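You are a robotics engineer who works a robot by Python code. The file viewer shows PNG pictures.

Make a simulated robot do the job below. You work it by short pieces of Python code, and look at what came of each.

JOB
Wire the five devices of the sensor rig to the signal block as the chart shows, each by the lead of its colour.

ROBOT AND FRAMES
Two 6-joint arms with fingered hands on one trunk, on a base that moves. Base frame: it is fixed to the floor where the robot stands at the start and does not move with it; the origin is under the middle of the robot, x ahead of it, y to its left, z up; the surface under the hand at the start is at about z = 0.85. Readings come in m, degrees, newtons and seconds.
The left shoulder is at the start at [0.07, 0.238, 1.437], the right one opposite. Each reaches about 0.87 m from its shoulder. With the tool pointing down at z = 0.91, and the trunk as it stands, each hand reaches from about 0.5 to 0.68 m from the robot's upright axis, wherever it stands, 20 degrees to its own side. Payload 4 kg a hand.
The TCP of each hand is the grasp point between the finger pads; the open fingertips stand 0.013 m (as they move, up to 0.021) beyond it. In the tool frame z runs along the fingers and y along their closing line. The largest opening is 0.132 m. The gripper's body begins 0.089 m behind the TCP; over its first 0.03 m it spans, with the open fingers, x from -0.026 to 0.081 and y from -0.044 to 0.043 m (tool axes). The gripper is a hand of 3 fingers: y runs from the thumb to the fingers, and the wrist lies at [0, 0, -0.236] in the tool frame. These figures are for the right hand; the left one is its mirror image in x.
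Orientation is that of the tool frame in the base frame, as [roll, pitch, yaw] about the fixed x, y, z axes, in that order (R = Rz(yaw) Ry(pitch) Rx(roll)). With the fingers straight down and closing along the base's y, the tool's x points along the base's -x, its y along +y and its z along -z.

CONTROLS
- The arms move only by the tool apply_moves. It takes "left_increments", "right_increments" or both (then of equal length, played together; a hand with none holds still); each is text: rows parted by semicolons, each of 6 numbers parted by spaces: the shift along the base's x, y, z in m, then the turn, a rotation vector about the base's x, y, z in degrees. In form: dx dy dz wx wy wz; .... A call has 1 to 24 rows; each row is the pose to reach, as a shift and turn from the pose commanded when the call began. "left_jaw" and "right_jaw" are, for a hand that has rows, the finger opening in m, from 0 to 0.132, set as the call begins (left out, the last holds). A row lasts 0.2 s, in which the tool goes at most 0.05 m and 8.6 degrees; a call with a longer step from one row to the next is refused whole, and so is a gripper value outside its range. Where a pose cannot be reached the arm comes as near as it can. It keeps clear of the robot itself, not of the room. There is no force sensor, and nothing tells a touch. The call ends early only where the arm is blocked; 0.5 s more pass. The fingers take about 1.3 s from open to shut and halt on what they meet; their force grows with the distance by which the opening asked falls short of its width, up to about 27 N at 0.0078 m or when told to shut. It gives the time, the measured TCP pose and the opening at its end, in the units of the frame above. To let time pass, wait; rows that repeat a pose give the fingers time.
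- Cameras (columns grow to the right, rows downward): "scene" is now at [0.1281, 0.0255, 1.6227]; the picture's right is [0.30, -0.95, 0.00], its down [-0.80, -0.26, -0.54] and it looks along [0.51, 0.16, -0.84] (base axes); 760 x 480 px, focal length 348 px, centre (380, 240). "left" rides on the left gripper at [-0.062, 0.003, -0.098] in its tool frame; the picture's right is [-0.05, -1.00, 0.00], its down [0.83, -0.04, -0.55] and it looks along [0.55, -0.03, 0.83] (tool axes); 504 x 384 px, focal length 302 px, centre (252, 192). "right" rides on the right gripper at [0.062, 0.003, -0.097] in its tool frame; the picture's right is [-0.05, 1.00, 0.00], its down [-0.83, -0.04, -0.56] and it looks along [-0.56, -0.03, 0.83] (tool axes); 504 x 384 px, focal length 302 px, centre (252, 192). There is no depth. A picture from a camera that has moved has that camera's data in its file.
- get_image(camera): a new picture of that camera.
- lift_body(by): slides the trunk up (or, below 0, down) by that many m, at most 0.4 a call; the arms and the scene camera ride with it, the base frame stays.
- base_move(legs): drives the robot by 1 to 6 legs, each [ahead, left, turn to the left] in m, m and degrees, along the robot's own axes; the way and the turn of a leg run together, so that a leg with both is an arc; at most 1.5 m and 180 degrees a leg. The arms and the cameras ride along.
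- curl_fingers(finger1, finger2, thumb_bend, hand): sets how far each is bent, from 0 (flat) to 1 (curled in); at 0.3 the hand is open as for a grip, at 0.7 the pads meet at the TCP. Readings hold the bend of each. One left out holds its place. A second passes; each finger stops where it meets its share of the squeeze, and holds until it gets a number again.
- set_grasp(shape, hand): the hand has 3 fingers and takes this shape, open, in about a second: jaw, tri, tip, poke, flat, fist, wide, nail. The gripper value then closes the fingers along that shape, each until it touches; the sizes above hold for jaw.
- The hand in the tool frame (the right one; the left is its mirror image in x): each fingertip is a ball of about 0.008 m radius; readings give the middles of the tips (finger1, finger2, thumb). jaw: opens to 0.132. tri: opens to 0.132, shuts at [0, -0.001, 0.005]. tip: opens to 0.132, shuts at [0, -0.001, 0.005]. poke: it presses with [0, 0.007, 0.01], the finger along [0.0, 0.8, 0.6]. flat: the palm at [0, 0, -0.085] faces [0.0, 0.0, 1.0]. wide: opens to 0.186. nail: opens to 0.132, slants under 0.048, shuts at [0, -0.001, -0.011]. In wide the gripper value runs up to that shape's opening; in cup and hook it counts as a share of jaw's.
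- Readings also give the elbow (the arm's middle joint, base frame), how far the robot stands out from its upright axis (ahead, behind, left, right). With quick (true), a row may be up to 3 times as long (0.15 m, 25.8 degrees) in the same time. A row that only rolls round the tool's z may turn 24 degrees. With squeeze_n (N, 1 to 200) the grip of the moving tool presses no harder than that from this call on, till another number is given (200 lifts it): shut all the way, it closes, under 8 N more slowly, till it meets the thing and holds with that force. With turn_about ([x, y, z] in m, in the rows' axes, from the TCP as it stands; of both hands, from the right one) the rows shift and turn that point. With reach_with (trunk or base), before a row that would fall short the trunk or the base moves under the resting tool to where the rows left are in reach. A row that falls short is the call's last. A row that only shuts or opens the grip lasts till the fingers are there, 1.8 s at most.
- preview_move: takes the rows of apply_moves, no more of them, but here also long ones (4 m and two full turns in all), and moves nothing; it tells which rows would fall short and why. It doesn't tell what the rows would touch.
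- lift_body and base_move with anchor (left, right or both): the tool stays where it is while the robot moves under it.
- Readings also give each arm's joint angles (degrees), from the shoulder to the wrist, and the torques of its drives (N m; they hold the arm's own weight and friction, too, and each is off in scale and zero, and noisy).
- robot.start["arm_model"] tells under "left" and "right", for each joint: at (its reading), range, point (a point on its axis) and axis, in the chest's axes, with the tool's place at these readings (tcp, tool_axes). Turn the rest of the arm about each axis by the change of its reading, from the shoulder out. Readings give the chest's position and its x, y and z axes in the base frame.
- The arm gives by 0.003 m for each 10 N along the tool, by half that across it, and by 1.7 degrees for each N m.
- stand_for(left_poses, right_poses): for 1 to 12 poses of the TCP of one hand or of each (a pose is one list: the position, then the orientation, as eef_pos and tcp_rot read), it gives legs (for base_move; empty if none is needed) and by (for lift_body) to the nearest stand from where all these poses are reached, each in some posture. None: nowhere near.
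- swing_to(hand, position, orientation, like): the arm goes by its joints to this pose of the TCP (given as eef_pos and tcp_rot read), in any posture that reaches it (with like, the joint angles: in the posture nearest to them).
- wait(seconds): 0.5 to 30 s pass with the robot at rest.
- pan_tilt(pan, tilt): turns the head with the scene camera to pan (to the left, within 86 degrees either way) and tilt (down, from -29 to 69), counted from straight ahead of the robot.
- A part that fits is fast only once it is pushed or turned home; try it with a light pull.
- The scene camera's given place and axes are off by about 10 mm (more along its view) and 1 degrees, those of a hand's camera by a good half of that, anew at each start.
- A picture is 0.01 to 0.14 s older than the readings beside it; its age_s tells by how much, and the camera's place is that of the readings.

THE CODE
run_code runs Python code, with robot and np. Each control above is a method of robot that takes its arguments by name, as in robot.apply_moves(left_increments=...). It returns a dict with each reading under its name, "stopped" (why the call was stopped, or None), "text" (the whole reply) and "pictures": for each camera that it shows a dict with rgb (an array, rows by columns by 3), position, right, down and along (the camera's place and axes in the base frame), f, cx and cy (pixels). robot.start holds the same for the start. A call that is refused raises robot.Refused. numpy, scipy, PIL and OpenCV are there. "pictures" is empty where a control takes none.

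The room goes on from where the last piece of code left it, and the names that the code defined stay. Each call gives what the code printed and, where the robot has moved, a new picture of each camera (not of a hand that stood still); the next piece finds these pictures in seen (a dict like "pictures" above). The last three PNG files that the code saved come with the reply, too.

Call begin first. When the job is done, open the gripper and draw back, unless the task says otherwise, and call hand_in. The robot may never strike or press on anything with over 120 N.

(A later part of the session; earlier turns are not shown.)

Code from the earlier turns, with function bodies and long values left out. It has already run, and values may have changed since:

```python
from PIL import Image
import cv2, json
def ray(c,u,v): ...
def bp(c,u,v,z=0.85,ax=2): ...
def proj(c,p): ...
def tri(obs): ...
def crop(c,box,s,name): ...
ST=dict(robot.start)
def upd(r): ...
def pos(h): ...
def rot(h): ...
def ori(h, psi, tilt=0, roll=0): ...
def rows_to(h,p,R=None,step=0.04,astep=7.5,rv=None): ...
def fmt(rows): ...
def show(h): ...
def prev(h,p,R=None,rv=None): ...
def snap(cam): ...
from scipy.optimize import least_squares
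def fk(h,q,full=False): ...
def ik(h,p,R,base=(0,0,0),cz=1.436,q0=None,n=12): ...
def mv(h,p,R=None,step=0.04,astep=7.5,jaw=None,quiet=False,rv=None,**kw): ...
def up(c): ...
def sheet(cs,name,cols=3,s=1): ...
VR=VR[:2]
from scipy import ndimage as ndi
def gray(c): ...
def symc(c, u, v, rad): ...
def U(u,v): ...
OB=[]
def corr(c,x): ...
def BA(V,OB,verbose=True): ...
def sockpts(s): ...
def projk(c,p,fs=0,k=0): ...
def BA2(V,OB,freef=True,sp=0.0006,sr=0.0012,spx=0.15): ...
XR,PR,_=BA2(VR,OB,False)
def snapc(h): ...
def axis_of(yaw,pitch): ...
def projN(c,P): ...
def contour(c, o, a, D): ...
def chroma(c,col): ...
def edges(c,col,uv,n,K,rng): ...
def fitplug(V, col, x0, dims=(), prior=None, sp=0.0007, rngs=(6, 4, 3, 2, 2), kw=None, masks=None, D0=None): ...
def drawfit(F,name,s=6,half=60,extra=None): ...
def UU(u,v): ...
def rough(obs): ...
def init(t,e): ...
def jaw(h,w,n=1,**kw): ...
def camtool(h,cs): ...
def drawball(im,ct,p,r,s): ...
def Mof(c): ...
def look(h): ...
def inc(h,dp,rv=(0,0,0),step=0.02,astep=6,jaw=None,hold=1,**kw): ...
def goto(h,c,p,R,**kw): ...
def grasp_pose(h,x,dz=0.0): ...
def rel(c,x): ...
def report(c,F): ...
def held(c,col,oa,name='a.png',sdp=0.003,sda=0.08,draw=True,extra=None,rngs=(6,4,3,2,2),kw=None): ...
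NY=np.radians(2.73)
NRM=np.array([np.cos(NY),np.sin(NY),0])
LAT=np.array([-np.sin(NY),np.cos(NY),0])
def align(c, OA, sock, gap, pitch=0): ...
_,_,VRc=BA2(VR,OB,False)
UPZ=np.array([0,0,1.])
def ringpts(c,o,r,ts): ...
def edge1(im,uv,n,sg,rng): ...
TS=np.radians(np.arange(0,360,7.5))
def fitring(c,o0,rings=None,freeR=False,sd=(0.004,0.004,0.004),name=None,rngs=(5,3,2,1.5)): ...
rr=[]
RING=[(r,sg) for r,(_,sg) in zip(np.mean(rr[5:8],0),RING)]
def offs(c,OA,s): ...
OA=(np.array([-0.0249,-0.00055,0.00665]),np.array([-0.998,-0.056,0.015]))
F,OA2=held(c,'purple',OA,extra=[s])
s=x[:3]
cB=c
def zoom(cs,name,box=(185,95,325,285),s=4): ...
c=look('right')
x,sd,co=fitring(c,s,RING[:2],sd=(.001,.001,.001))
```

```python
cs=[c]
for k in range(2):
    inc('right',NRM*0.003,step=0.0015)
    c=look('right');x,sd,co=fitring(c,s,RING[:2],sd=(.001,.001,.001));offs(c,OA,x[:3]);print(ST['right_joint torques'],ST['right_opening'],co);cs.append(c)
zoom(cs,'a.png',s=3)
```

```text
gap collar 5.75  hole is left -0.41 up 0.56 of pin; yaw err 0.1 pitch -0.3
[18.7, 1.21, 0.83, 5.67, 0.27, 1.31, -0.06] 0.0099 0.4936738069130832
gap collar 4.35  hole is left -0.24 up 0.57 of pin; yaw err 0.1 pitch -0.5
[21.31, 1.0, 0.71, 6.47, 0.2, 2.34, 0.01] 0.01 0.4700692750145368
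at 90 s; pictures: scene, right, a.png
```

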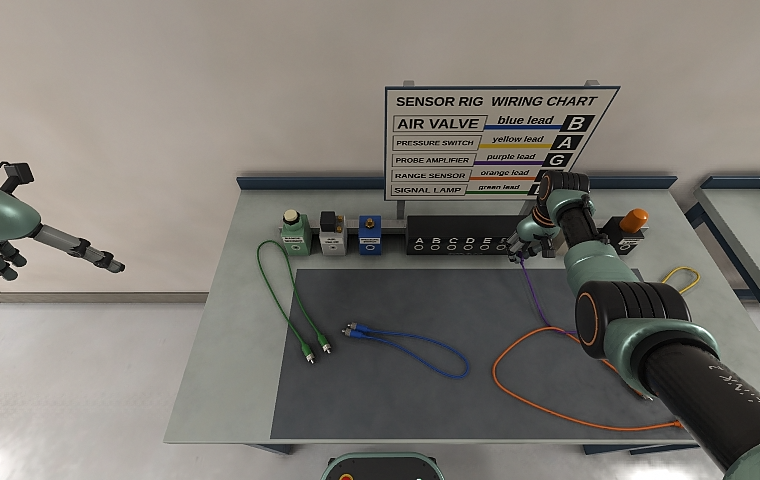

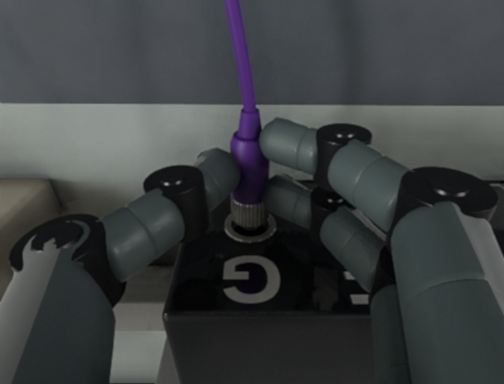

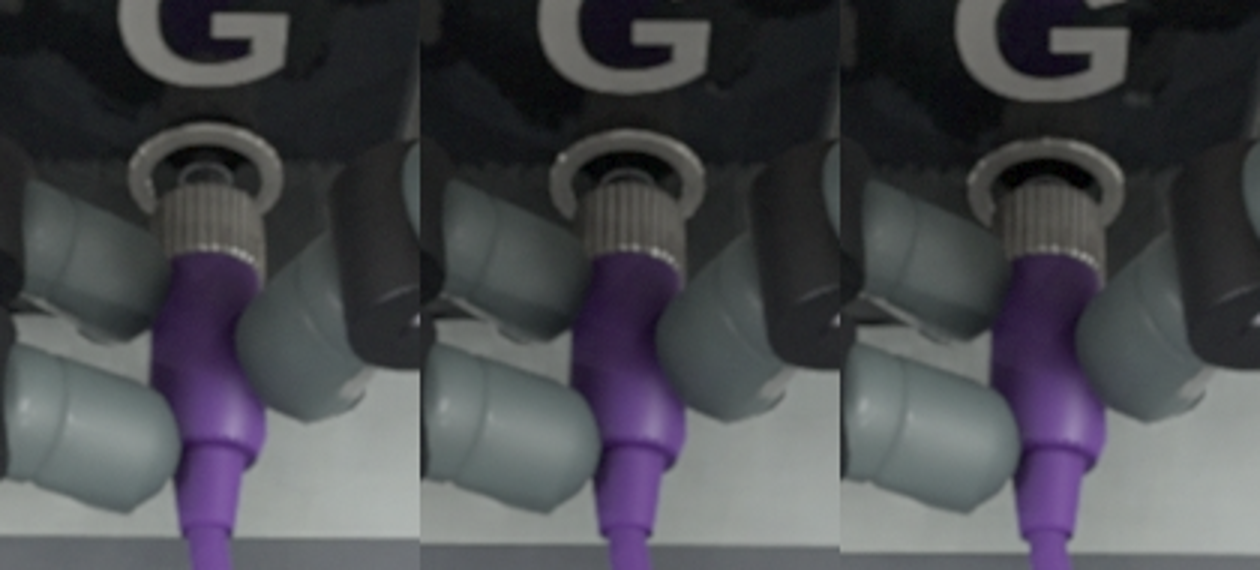

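```python
cs=[c]
for k in range(2):
    inc('right',NRM*0.0025,step=0.0015)
    c=look('right');x,sd,co=fitring(c,s,RING[:2],sd=(.001,.001,.001));offs(c,OA,x[:3]);print(ST['right_joint torques'],ST['right_opening'],co);cs.append(c)
zoom(cs,'a.png',s=3)
```

```text
gap collar 3.99  hole is left -0.29 up 0.75 of pin; yaw err 0.0 pitch -0.7
[22.24, 1.52, 0.45, 6.91, 0.12, 2.83, -0.05] 0.01 0.4143822294737892
gap collar -0.57  hole is left -0.33 up 0.90 of pin; yaw err 0.0 pitch -0.5
[21.42, 1.69, 0.84, 6.15, 0.21, 2.25, -0.05] 0.01 0.3698695975778331
at 92 s; pictures: scene, right, a.png
```

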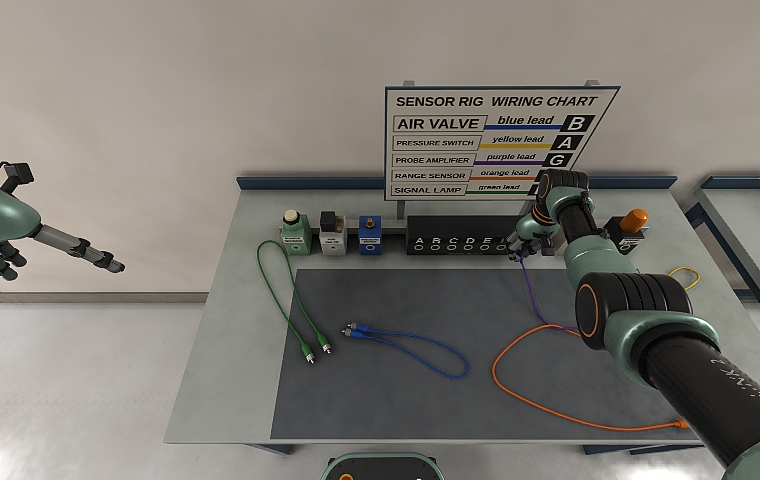

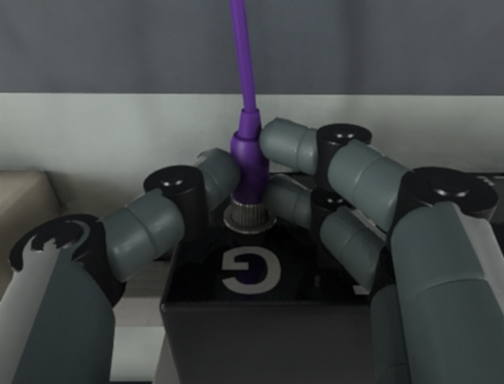

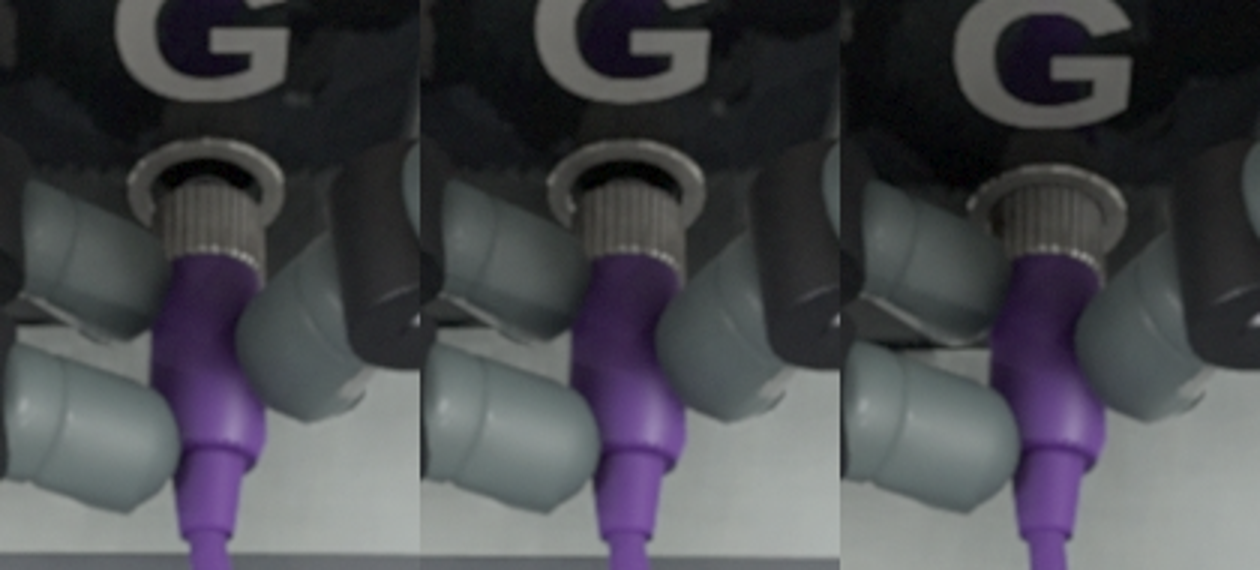

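```python
cs=[]
for d in (0.0015,-0.0065,-0.0015):
    inc('right',NRM*d,step=0.002)
    c=look('right');x,sd,co=fitring(c,s,RING[:2],sd=(.001,.001,.001));offs(c,OA,x[:3]);print(ST['right_joint torques'],ST['right_opening'],co);cs.append(c)
zoom(cs,'a.png',s=3)
```

```text
gap collar -0.85  hole is left -0.34 up 1.28 of pin; yaw err -0.0 pitch -0.6
[21.76, 1.29, 0.44, 6.41, 0.19, 2.84, -0.05] 0.01 0.4074151676150343
gap collar -0.11  hole is left -0.43 up 0.49 of pin; yaw err 0.1 pitch -0.1
[17.82, 2.07, 0.72, 4.68, 0.19, 0.76, 0.02] 0.01 0.5058907494201692
gap collar 0.56  hole is left -0.36 up -0.34 of pin; yaw err 0.1 pitch 0.0
[14.67, 2.61, 0.69, 3.8, -0.12, -0.64, -0.05] 0.0099 0.5736330386582016
at 95 s; pictures: scene, a.png
```

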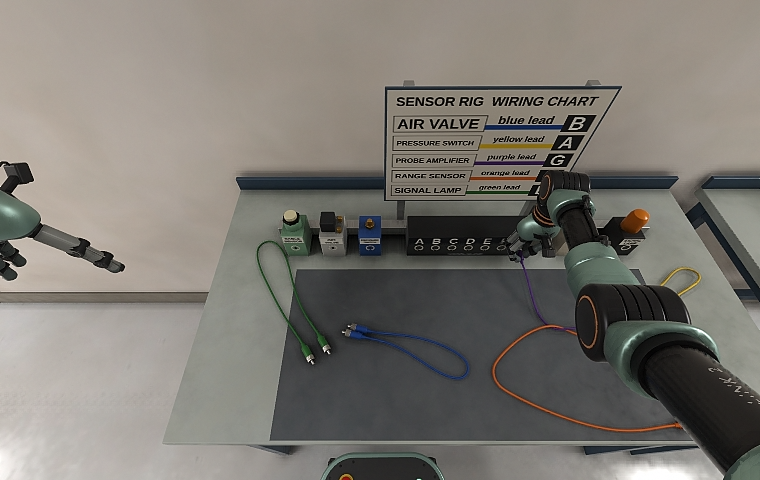

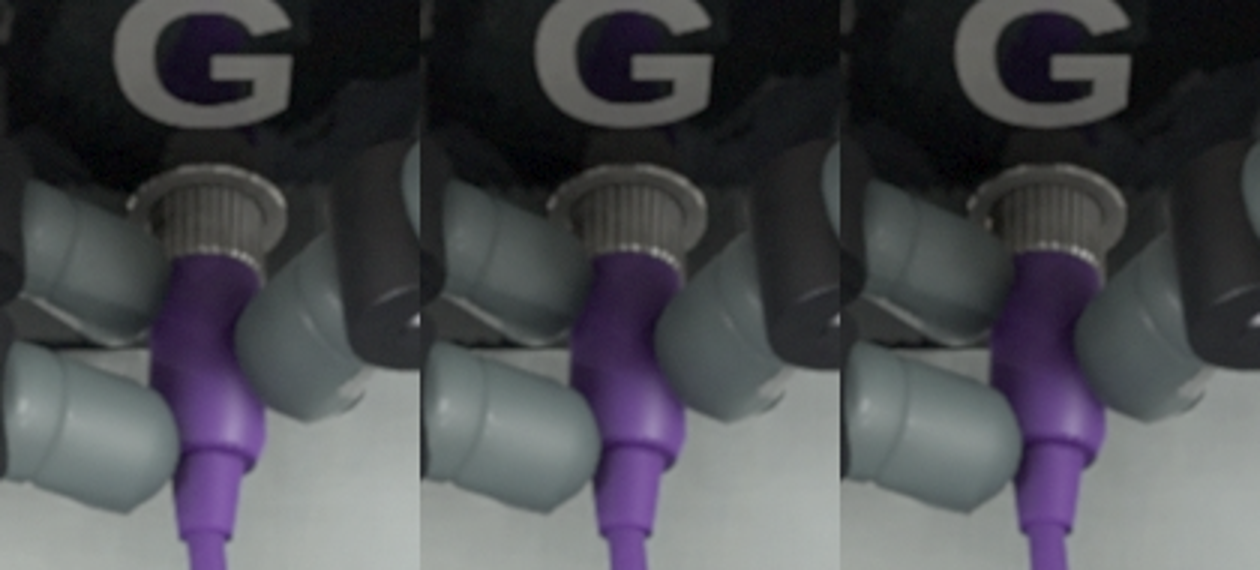

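```python
inc('right',NRM*0.001)
jaw('right',0.03)
inc('right',-NRM*0.003+UPZ*0.02,step=0.007);inc('right',-NRM*0.015+UPZ*0.02,step=0.01)
c1=look('right')
mv('right',[0.58,0.10,0.97],ori('right',0));c=look('right')
sheet([c1,c],'a.png',2,1.5)
```

```text
open 0.0292 [0.61, 0.61, 0.61] [[0.0122, 0.0235, 0.0058], [-0.0124, 0.0228, 0.0047], [-0.0001, -0.0231, 0.0039]] None
right t 101.2 pos [0.5806 0.0988 0.9684] rot [180.0, 0.2, 179.8] open 0.0297 q [4.0, 41.3, 0.0, 92.2, 41.4, -95.5, -85.2]
at 101 s; pictures: scene, right, a.png
```

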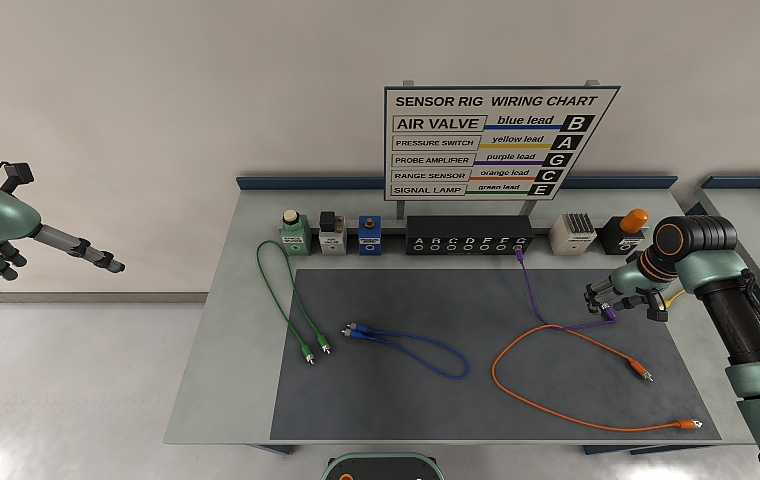

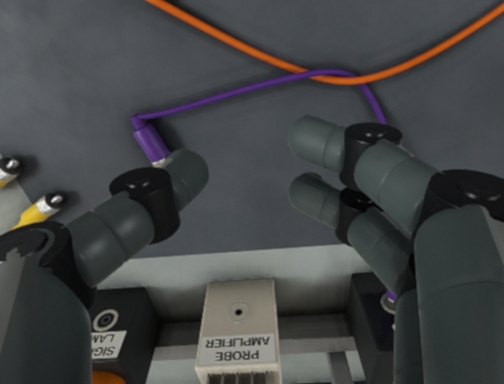

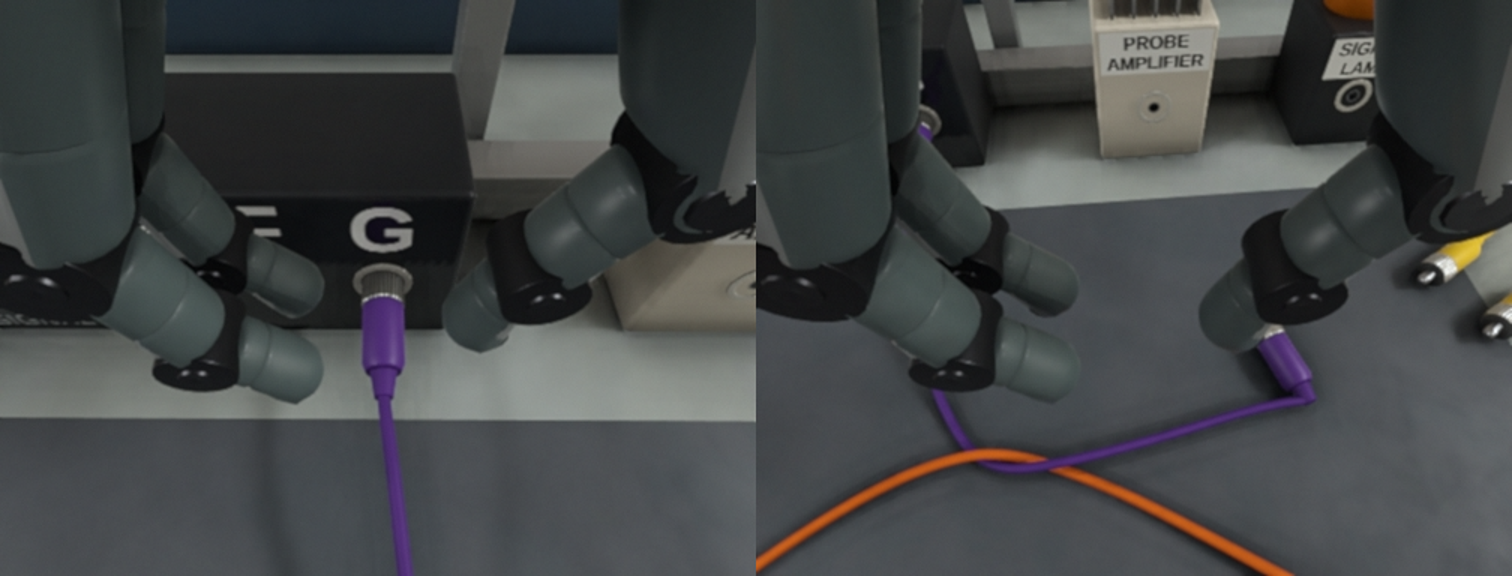

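```python
ZP=0.860
def seed(c,collar,rear,upright=True):
    f=(lambda q:UU(*q)) if upright else (lambda q:q)
    p=bp(c,*f(collar),ZP);q=bp(c,*f(rear),ZP);a=(p-q)/np.linalg.norm(p-q)
    return np.r_[p+a*0.0057,np.arctan2(a[1],a[0]),np.radians(1.5)]
def fitlying(c,col,x,name='a.png',big=True):
    x=np.array(x);x[2]=ZP;x[4]=np.radians(1.5)
    pr=(x,np.array([.01,.01,.001,.3,.01]))
    F=fitplug([c],col,x,prior=pr,rngs=(12,9,6,4,3,2,2) if big else (6,4,3,2,2));report(c,F);drawfit(F,name,5,70);return F['x']
def hover(h,x,dz=0.03,jw=0.03,yaw=None):
    x=np.array(x);x[4]=np.radians(1.5)
    p,R=grasp_pose(h,x,dz);c=look(h)
    rv=(R*c['Rt'].inv()).as_rotvec(degrees=True)
    inc(h,p-c['tcp'],rv,step=0.035,astep=7.5,jaw=jw);show(h);return look(h)
x=seed(c,((1268-756)/1.5,328/1.5),((1305-756)/1.5,395/1.5));print(x[:3],np.degrees(x[3]))
c=hover('right',x,0.035)
x=fitlying(c,'purple',x)
```

```text
[0.6384 0.0294 0.86  ] 14.736215237814301
right t 103.3 pos [0.6171 0.0244 0.9006] rot [-179.7, 3.8, -165.3] open 0.0297 q [13.7, 38.4, 0.0, 63.8, 39.0, -79.3, -117.7]
in tool mm [-17.25   2.46  40.45] axis [-0.996  0.083  0.036] | world [0.6356 0.0321 0.8612] [19.39  1.67] sd [0.26 0.09 0.41] [0.14 0.44] cost 0.06
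at 103 s; pictures: scene, right, a.png
```

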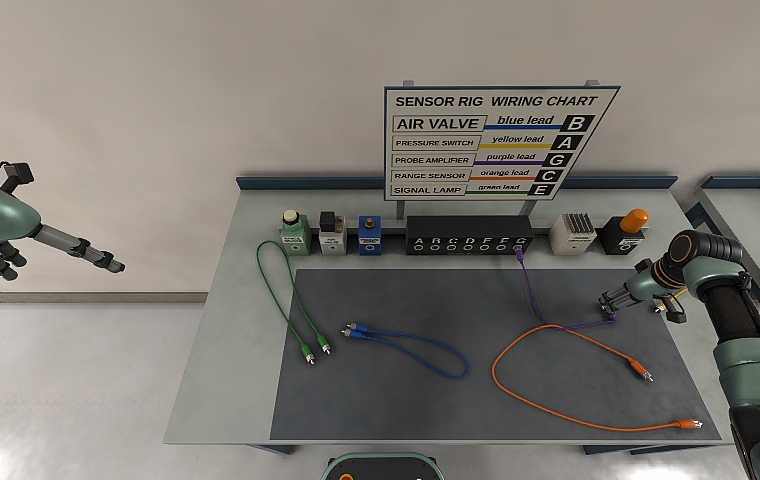

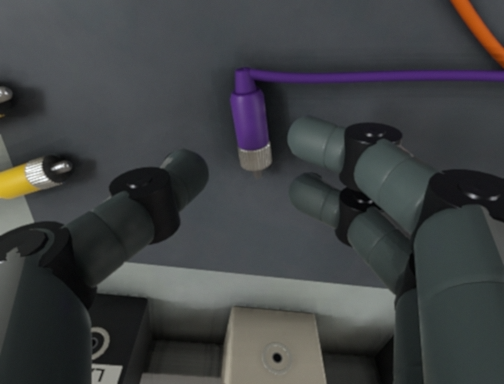

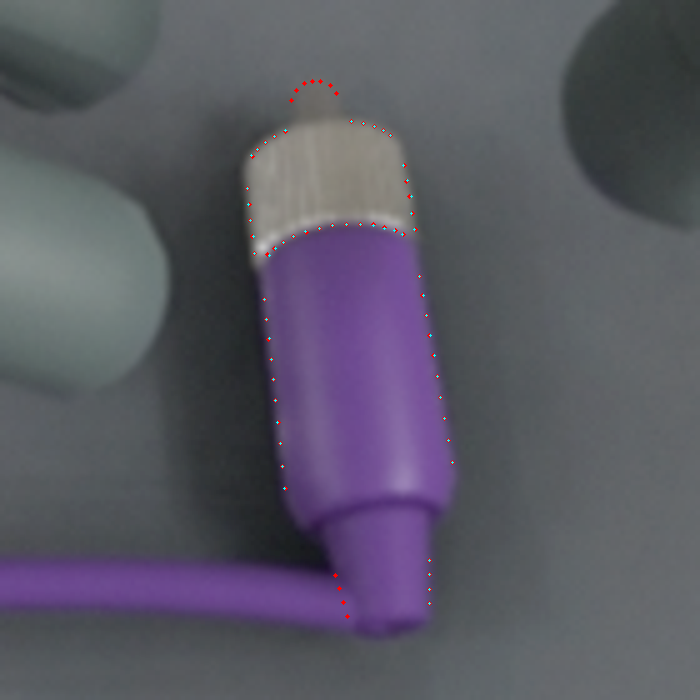

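```python
def pick(h,col,x,sq=20,lift=0.035):
    x=np.array(x);x[4]=np.radians(1.5)
    c=look(h);goto(h,c,*grasp_pose(h,x,0.014),step=0.012)
    c=look(h);x=fitlying(c,col,x,big=False);x[4]=np.radians(1.5)
    goto(h,c,*grasp_pose(h,x,-0.0003),step=0.006)
    c=look(h);x=fitlying(c,col,x,big=False);oa=rel(c,x)
    jaw(h,0.0,squeeze_n=sq)
    c=look(h);oa=heldfit(c,col,oa,'b.png')
    inc(h,[0,0,lift],step=0.007)
    c=look(h);oa=heldfit(c,col,oa,'c.png')
    return c,oa
def heldfit(c,col,oa,name='a.png',sz=0.0002,spitch=0.015,extra=None,kw=None):
    o=c['tcp']+c['Rt'].apply(oa[0]);a=c['Rt'].apply(oa[1]);x=np.r_[o,np.arctan2(a[1],a[0]),np.arcsin(a[2])]
    F=fitplug([c],col,x,prior=(x,np.array([.003,.003,sz,.1,spitch])),kw=kw or dict(bs=0.4),rngs=(6,4,3,2,2));report(c,F)
    drawfit(F,name,5,70,extra);return rel(c,F['x'])
SG=0.0225
c,OA=pick('right','purple',x)
```

```text
in tool mm [-21.76  -1.55  18.81] axis [-0.999  0.003  0.042] | world [0.6364 0.0322 0.8608] [19.51  1.72] sd [0.34 0.12 0.42] [0.14 0.44] cost 0.05
in tool mm [-23.82  -1.27   8.28] axis [-0.999 -0.011  0.035] | world [0.6367 0.0318 0.8609] [19.39  1.84] sd [0.35 0.12 0.38] [0.14 0.39] cost 0.11
open 0.0143 [0.63, 0.66, 0.67] [[0.0127, 0.0197, 0.0052], [-0.012, 0.0154, 0.0053], [0.0002, -0.013, 0.0039]] None
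in tool mm [-23.62  -0.95   8.27] axis [-0.999  0.014  0.034] | world [0.6364 0.0326 0.861 ] [20.79  1.92] sd [0.34 0.17 0.2 ] [0.22 0.83] cost 0.40
in tool mm [-25.81   0.94   8.41] axis [-0.999 -0.015  0.034] | world [0.6383 0.0341 0.8939] [19.02  1.93] sd [0.61 0.49 0.2 ] [0.52 0.86] cost 0.14
at 109 s; pictures: scene, right, a.png, b.png, c.png
```

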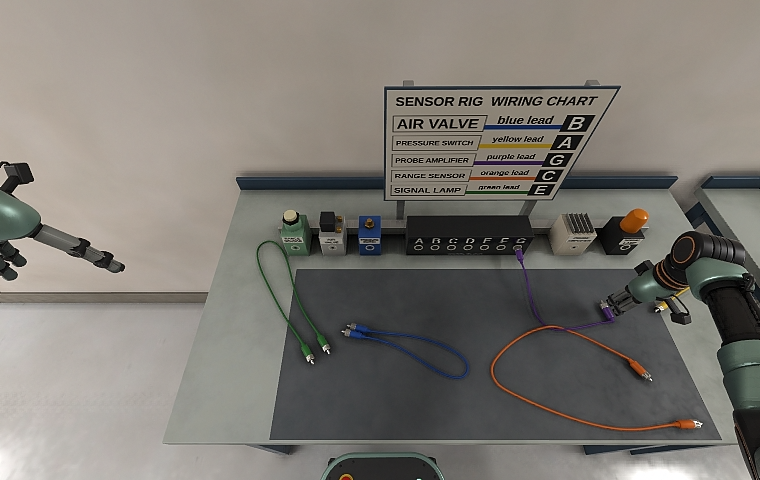

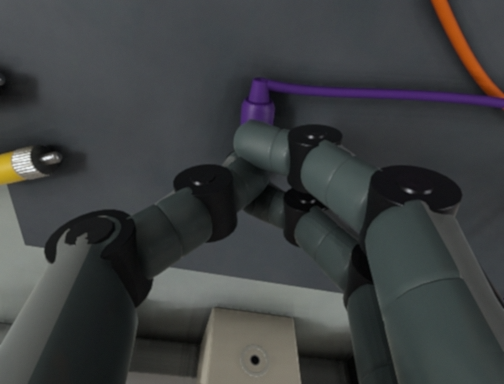

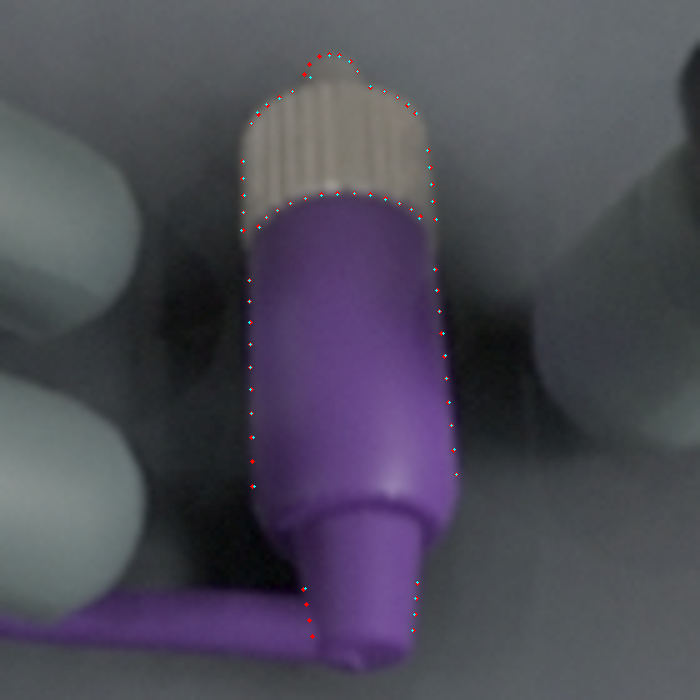

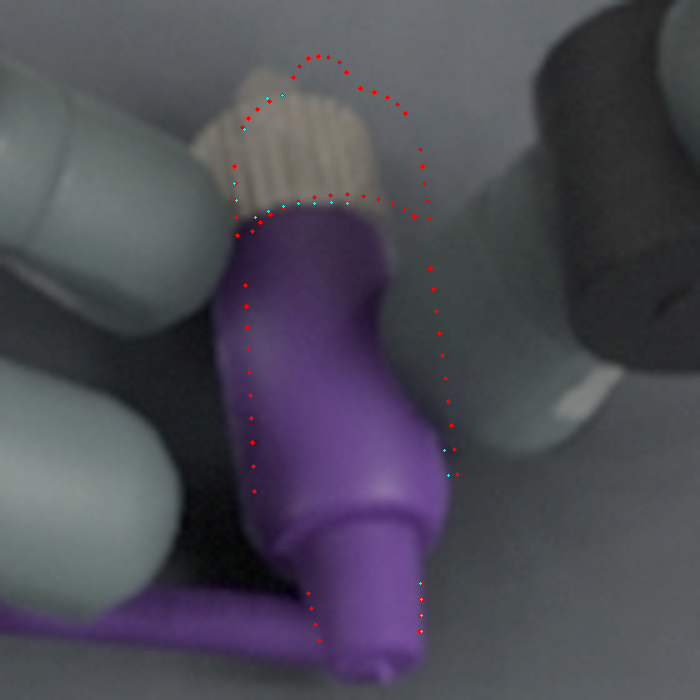

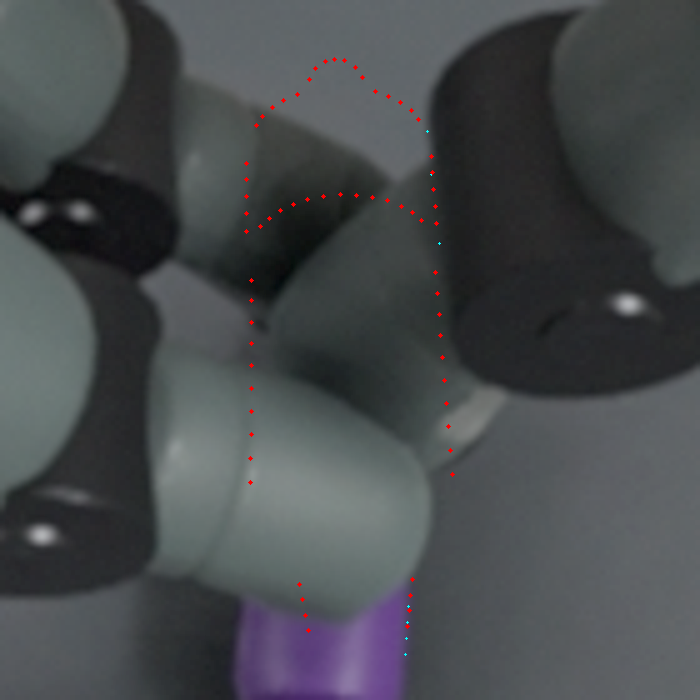

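```python
jaw('right',0.03)
c=look('right');x=fitlying(c,'purple',x)
```

```text
open 0.0295 [0.61, 0.61, 0.61] [[0.0124, 0.022, 0.0045], [-0.0121, 0.0219, 0.0052], [-0.0004, -0.0241, 0.0036]] None
in tool mm [-21.59   0.44  40.45] axis [-0.992 -0.124  0.037] | world [0.6366 0.0329 0.8616] [12.72  1.72] sd [0.27 0.1  0.41] [0.13 0.44] cost 0.07
at 112 s; pictures: scene, right, a.png
```

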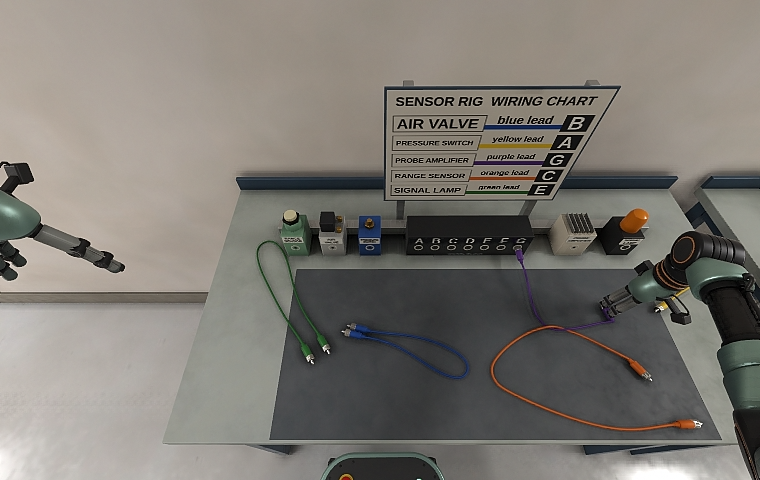

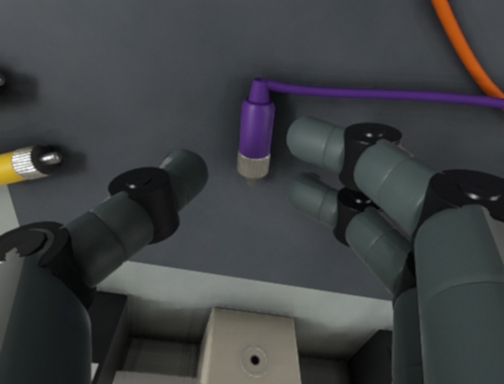

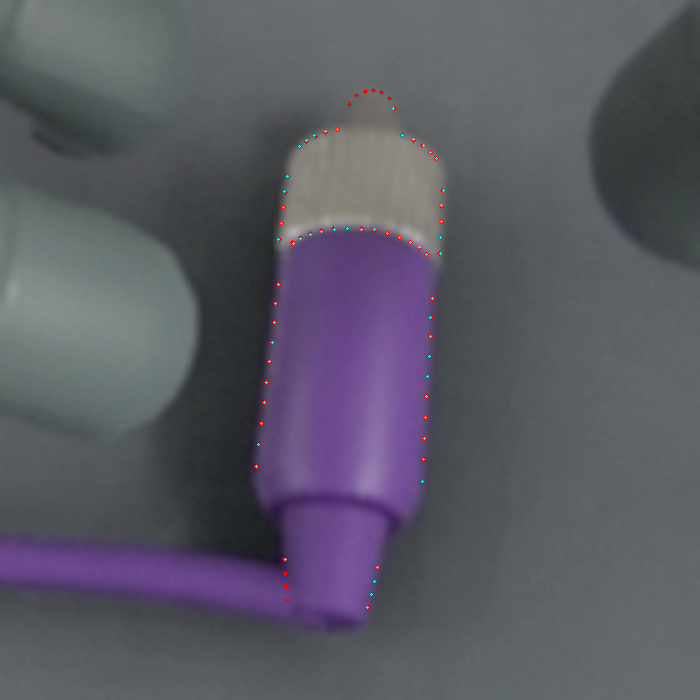

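```python
def down(h,col,x):
    x=np.array(x);x[4]=np.radians(1.5)
    c=look(h);goto(h,c,*grasp_pose(h,x,0.014),step=0.012)
    c=look(h);x=fitlying(c,col,x,big=False);x[4]=np.radians(1.5)
    goto(h,c,*grasp_pose(h,x,-0.0005),step=0.006)
    for k in range(3):
        c=look(h);x=fitlying(c,col,x,big=False);oa=rel(c,x);x[4]=np.radians(1.5)
        p,R=grasp_pose(h,x);d=p-c['tcp']
        if k==2 or (d[2]>-0.0007 and np.linalg.norm(d[:2])<0.0012): break
        inc(h,d)
    print('left to go',d*1e3,ST[h+'_joint torques'])
    return c,x,oa
def close_lift(h,col,oa,sq=20,lift=0.035):
    jaw(h,0.0,squeeze_n=sq)
    c=look(h);oa=heldfit(c,col,oa,'b.png')
    inc(h,[0,0,lift],step=0.007)
    c=look(h);oa=heldfit(c,col,oa,'c.png');print('opening',ST[h+'_opening'])
    return c,oa
SG=0.0175
c,x,oa=down('right','purple',x)
c,OA=close_lift('right','purple',oa,lift=0.008)
```

```text
in tool mm [-17.06  -1.32  20.29] axis [-0.999  0.003  0.043] | world [0.6363 0.0336 0.8617] [12.76  1.73] sd [0.3  0.07 0.37] [0.13 0.42] cost 0.08
in tool mm [-17.02  -0.25   5.22] axis [-0.999 -0.     0.038] | world [0.6366 0.0333 0.8613] [12.7   1.75] sd [0.31 0.07 0.34] [0.12 0.39] cost 0.10
left to go [-0.5195  0.1253  0.1894] [10.73, 6.75, 0.8, 3.17, 0.05, 0.08, -0.01]
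open 0.0118 [0.67, 0.66, 0.67] [[0.0121, 0.0142, 0.0048], [-0.012, 0.0143, 0.0056], [0.0003, -0.0118, 0.0044]] None
in tool mm [-17.06   0.38   5.27] axis [-0.999 -0.026  0.044] | world [0.6367 0.0327 0.8605] [11.26  1.4 ] sd [0.2  0.1  0.19] [0.16 0.5 ] cost 0.24
in tool mm [-17.3    0.35   5.3 ] axis [-0.999 -0.024  0.04 ] | world [0.6358 0.0346 0.8681] [11.35  1.73] sd [0.2  0.16 0.19] [0.24 0.54] cost 0.29
opening 0.0118
at 116 s; pictures: scene, right, a.png, b.png, c.png
```

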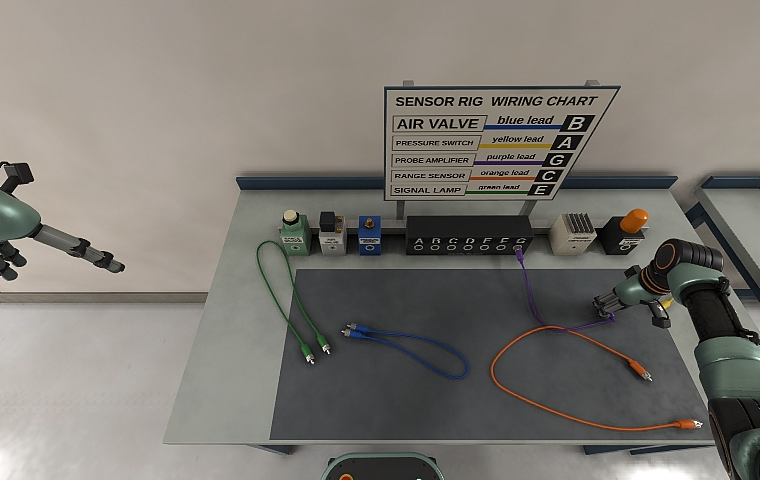

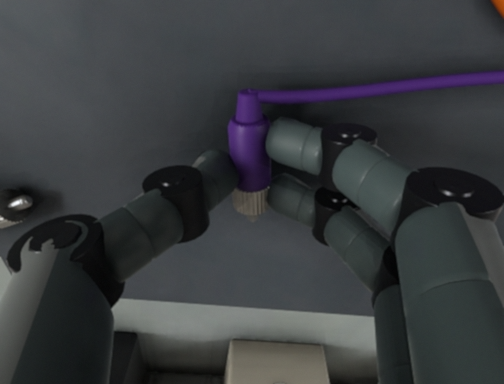

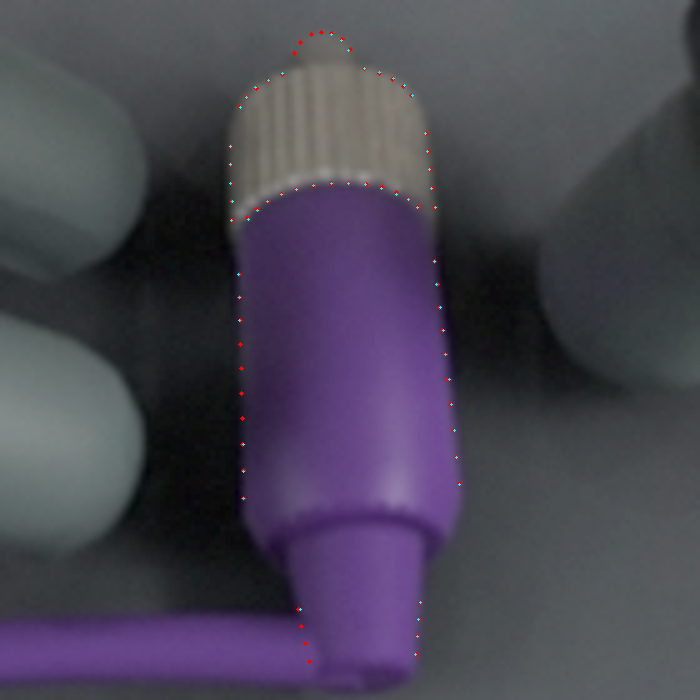

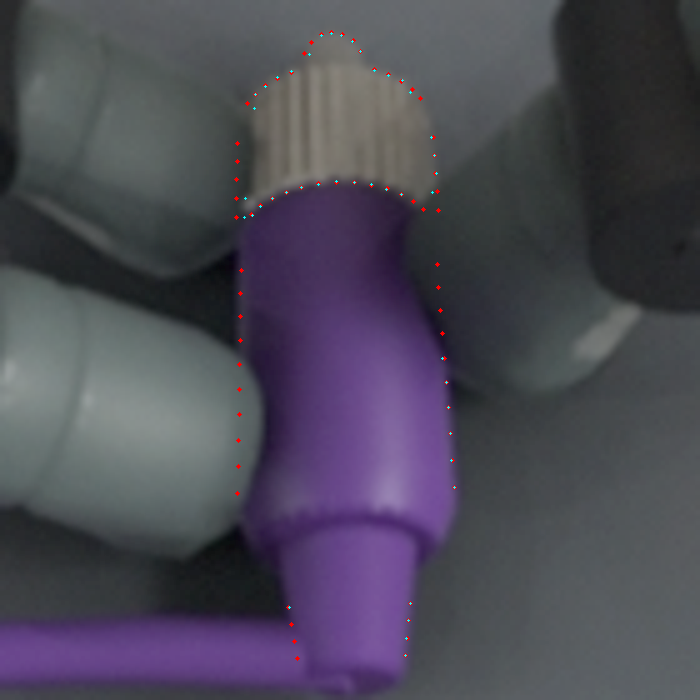

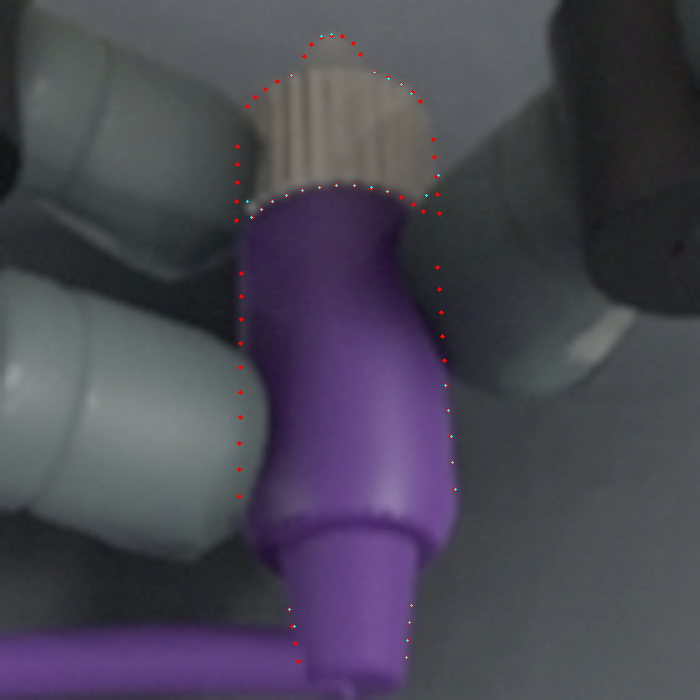

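```python
inc('right',[0.015,0.01,0],[0,0,-45])
inc('right',[0,0,-0.0075],step=0.004)
jaw('right',0.026)
c=look('right');o=c['tcp']+c['Rt'].apply(OA[0]);a=c['Rt'].apply(OA[1]);x=np.r_[o,np.arctan2(a[1],a[0]),0]
x=fitlying(c,'purple',x)
```

```text
open 0.0267 [0.62, 0.62, 0.62] [[0.0124, 0.0206, 0.0045], [-0.0124, 0.0206, 0.0047], [0.0002, -0.0224, 0.004]] None
code13:87: RuntimeWarning: invalid value encountered in scalar divide
  return dict(x=x[:5],D=D,cs=cs,sd=sd[:5+nd],E=E,cost=r.cost/sum(w.sum() for _,w,_ in E))
in tool mm [-17.25   0.35   6.13] axis [-0.999 -0.024  0.039] | world [0.6495 0.0298 0.86  ] [-33.41   1.5 ] sd [10. 10.  1.] [17.19  0.57] cost nan
at 120 s; pictures: scene, right, a.png
```

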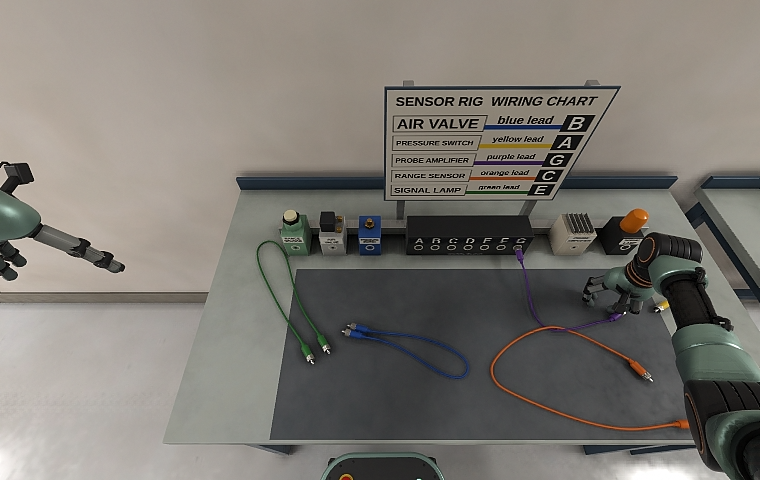

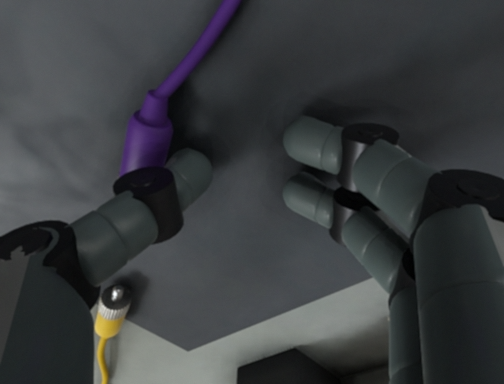

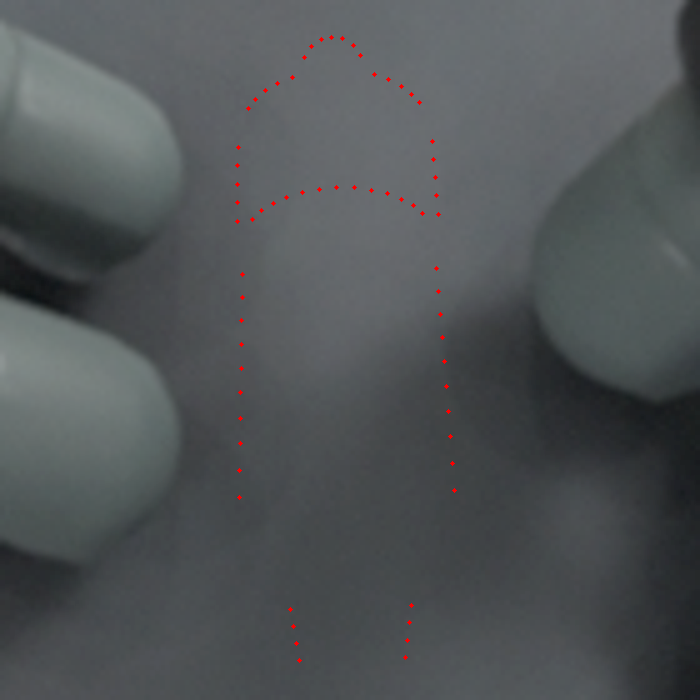

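```python
print(ST['right_eef_pos'],ST['right_joint torques'])
inc('right',[0,0,0.035],step=0.01,jaw=0.03)
inc('right',[-0.015,-0.025,0.0],step=0.01)
c=look('right');sheet([c],'a.png',1,2)
```

```text
[0.6339, 0.0389, 0.8644] [10.98, 6.07, 0.19, 3.25, 0.38, -0.02, -0.14]
at 122 s; pictures: scene, right, a.png
```

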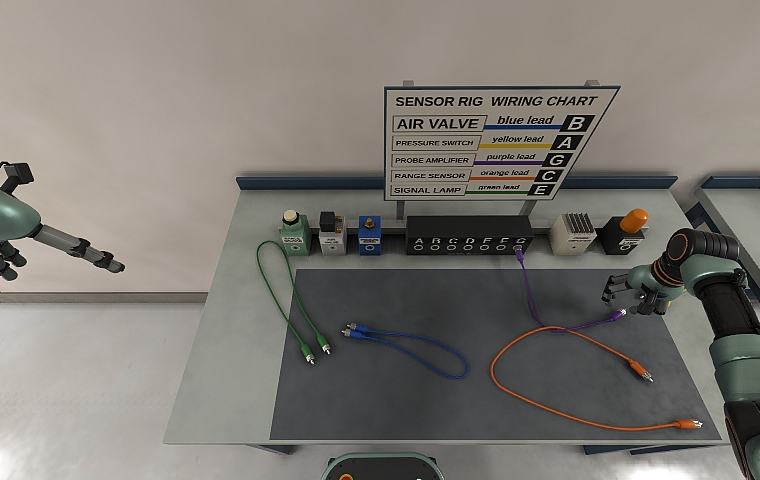

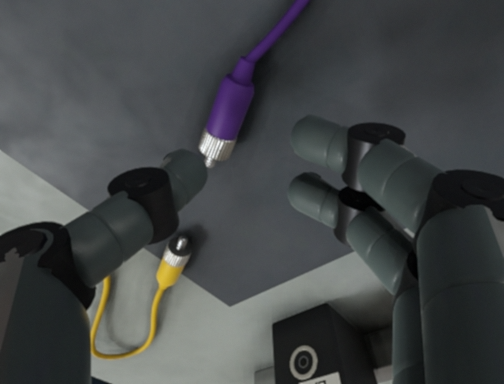

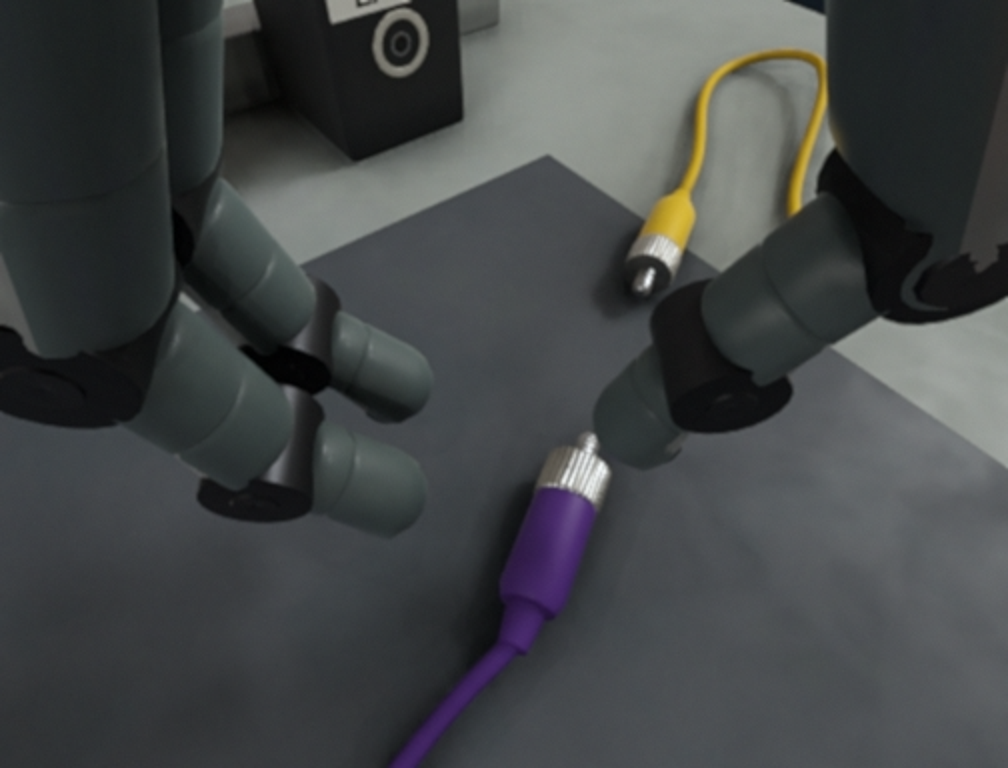

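```python
SG=0.0235;TILT=3;ROLL=3
def grasp_pose(h,x,dz=0.0):
    a=axis_of(x[3],x[4]);R=ori(h,np.degrees(x[3]),TILT,ROLL if h=='right' else -ROLL)
    pc=x[:3]-a*SG
    return pc-R.apply([0,-0.0005,0.0043])+[0,0,dz],R
x=seed(c,(576/2,478/2),(522/2,630/2));x=fitlying(c,'purple',x)
c=hover('right',x,0.03);x=fitlying(c,'purple',x)
c,x,oa=down('right','purple',x)
cs=[c]
jaw('right',0.0,squeeze_n=12);cs.append(look('right'))
inc('right',[0,0,0.006],step=0.003);cs.append(look('right'));print(ST['right_opening'],ST['right_fingertips'])
upd(robot.wait(seconds=4));c=look('right');cs.append(c);print(ST['right_opening'],ST['right_fingertips'])
OA=heldfit(c,'purple',oa,'b.png')
zoom(cs,'c.png',(180,130,330,310),3)
```

```text
in tool mm [-10.31 -18.29  41.24] axis [-0.909 -0.415  0.03 ] | world [ 0.6207 -0.0083  0.8591] [-56.56   1.8 ] sd [0.16 0.18 0.38] [0.11 0.35] cost 0.23
right t 123.2 pos [0.6088 0.0117 0.8936] rot [177.0, 3.1, 123.1] open 0.0297 q [11.6, 39.3, 0.0, 64.3, 38.8, -76.9, -46.1]
in tool mm [-21.88  -2.36  35.5 ] axis [-1.     0.003  0.022] | world [ 0.6212 -0.0088  0.8594] [-56.7    2.06] sd [0.16 0.23 0.38] [0.11 0.35] cost 0.21
in tool mm [-22.07  -0.96  17.22] axis [-1.    -0.002  0.016] | world [ 0.6208 -0.0084  0.8597] [-56.59   1.95] sd [0.15 0.22 0.32] [0.11 0.31] cost 0.20
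in tool mm [-24.06  -0.93   7.32] axis [-1.    -0.004  0.02 ] | world [ 0.6204 -0.0082  0.8596] [-56.69   1.73] sd [0.14 0.21 0.26] [0.09 0.27] cost 0.17
in tool mm [-23.47  -0.46   6.64] axis [-1.    -0.002  0.022] | world [ 0.6204 -0.0088  0.8593] [-56.64   1.73] sd [0.14 0.21 0.26] [0.09 0.27] cost 0.15
in tool mm [-23.34  -0.33   6.7 ] axis [-1.    -0.001  0.017] | world [ 0.6214 -0.0081  0.8599] [-56.61   1.98] sd [0.14 0.2  0.26] [0.09 0.28] cost 0.17
left to go [ 0.1708  0.1882 -1.7946] [8.64, 5.32, 0.69, 1.53, 0.05, 0.96, -0.25]
open 0.0117 [0.69, 0.68, 0.65] [[0.0122, 0.0102, 0.0047], [-0.0126, 0.0111, 0.0044], [-0.0001, -0.0175, 0.0039]] None
0.0116 [[0.0122, 0.0102, 0.0047], [-0.0126, 0.0111, 0.0044], [-0.0006, -0.0158, 0.003]]
0.0108 [[0.0122, 0.0102, 0.0047], [-0.0126, 0.0111, 0.0044], [0.0, -0.016, 0.0043]]
in tool mm [-21.59  -2.51   6.53] axis [-1.     0.019  0.025] | world [ 0.6189 -0.008   0.8604] [-55.31   1.56] sd [0.11 0.16 0.19] [0.13 0.32] cost 0.27
at 132 s; pictures: scene, right, a.png, b.png, c.png
```

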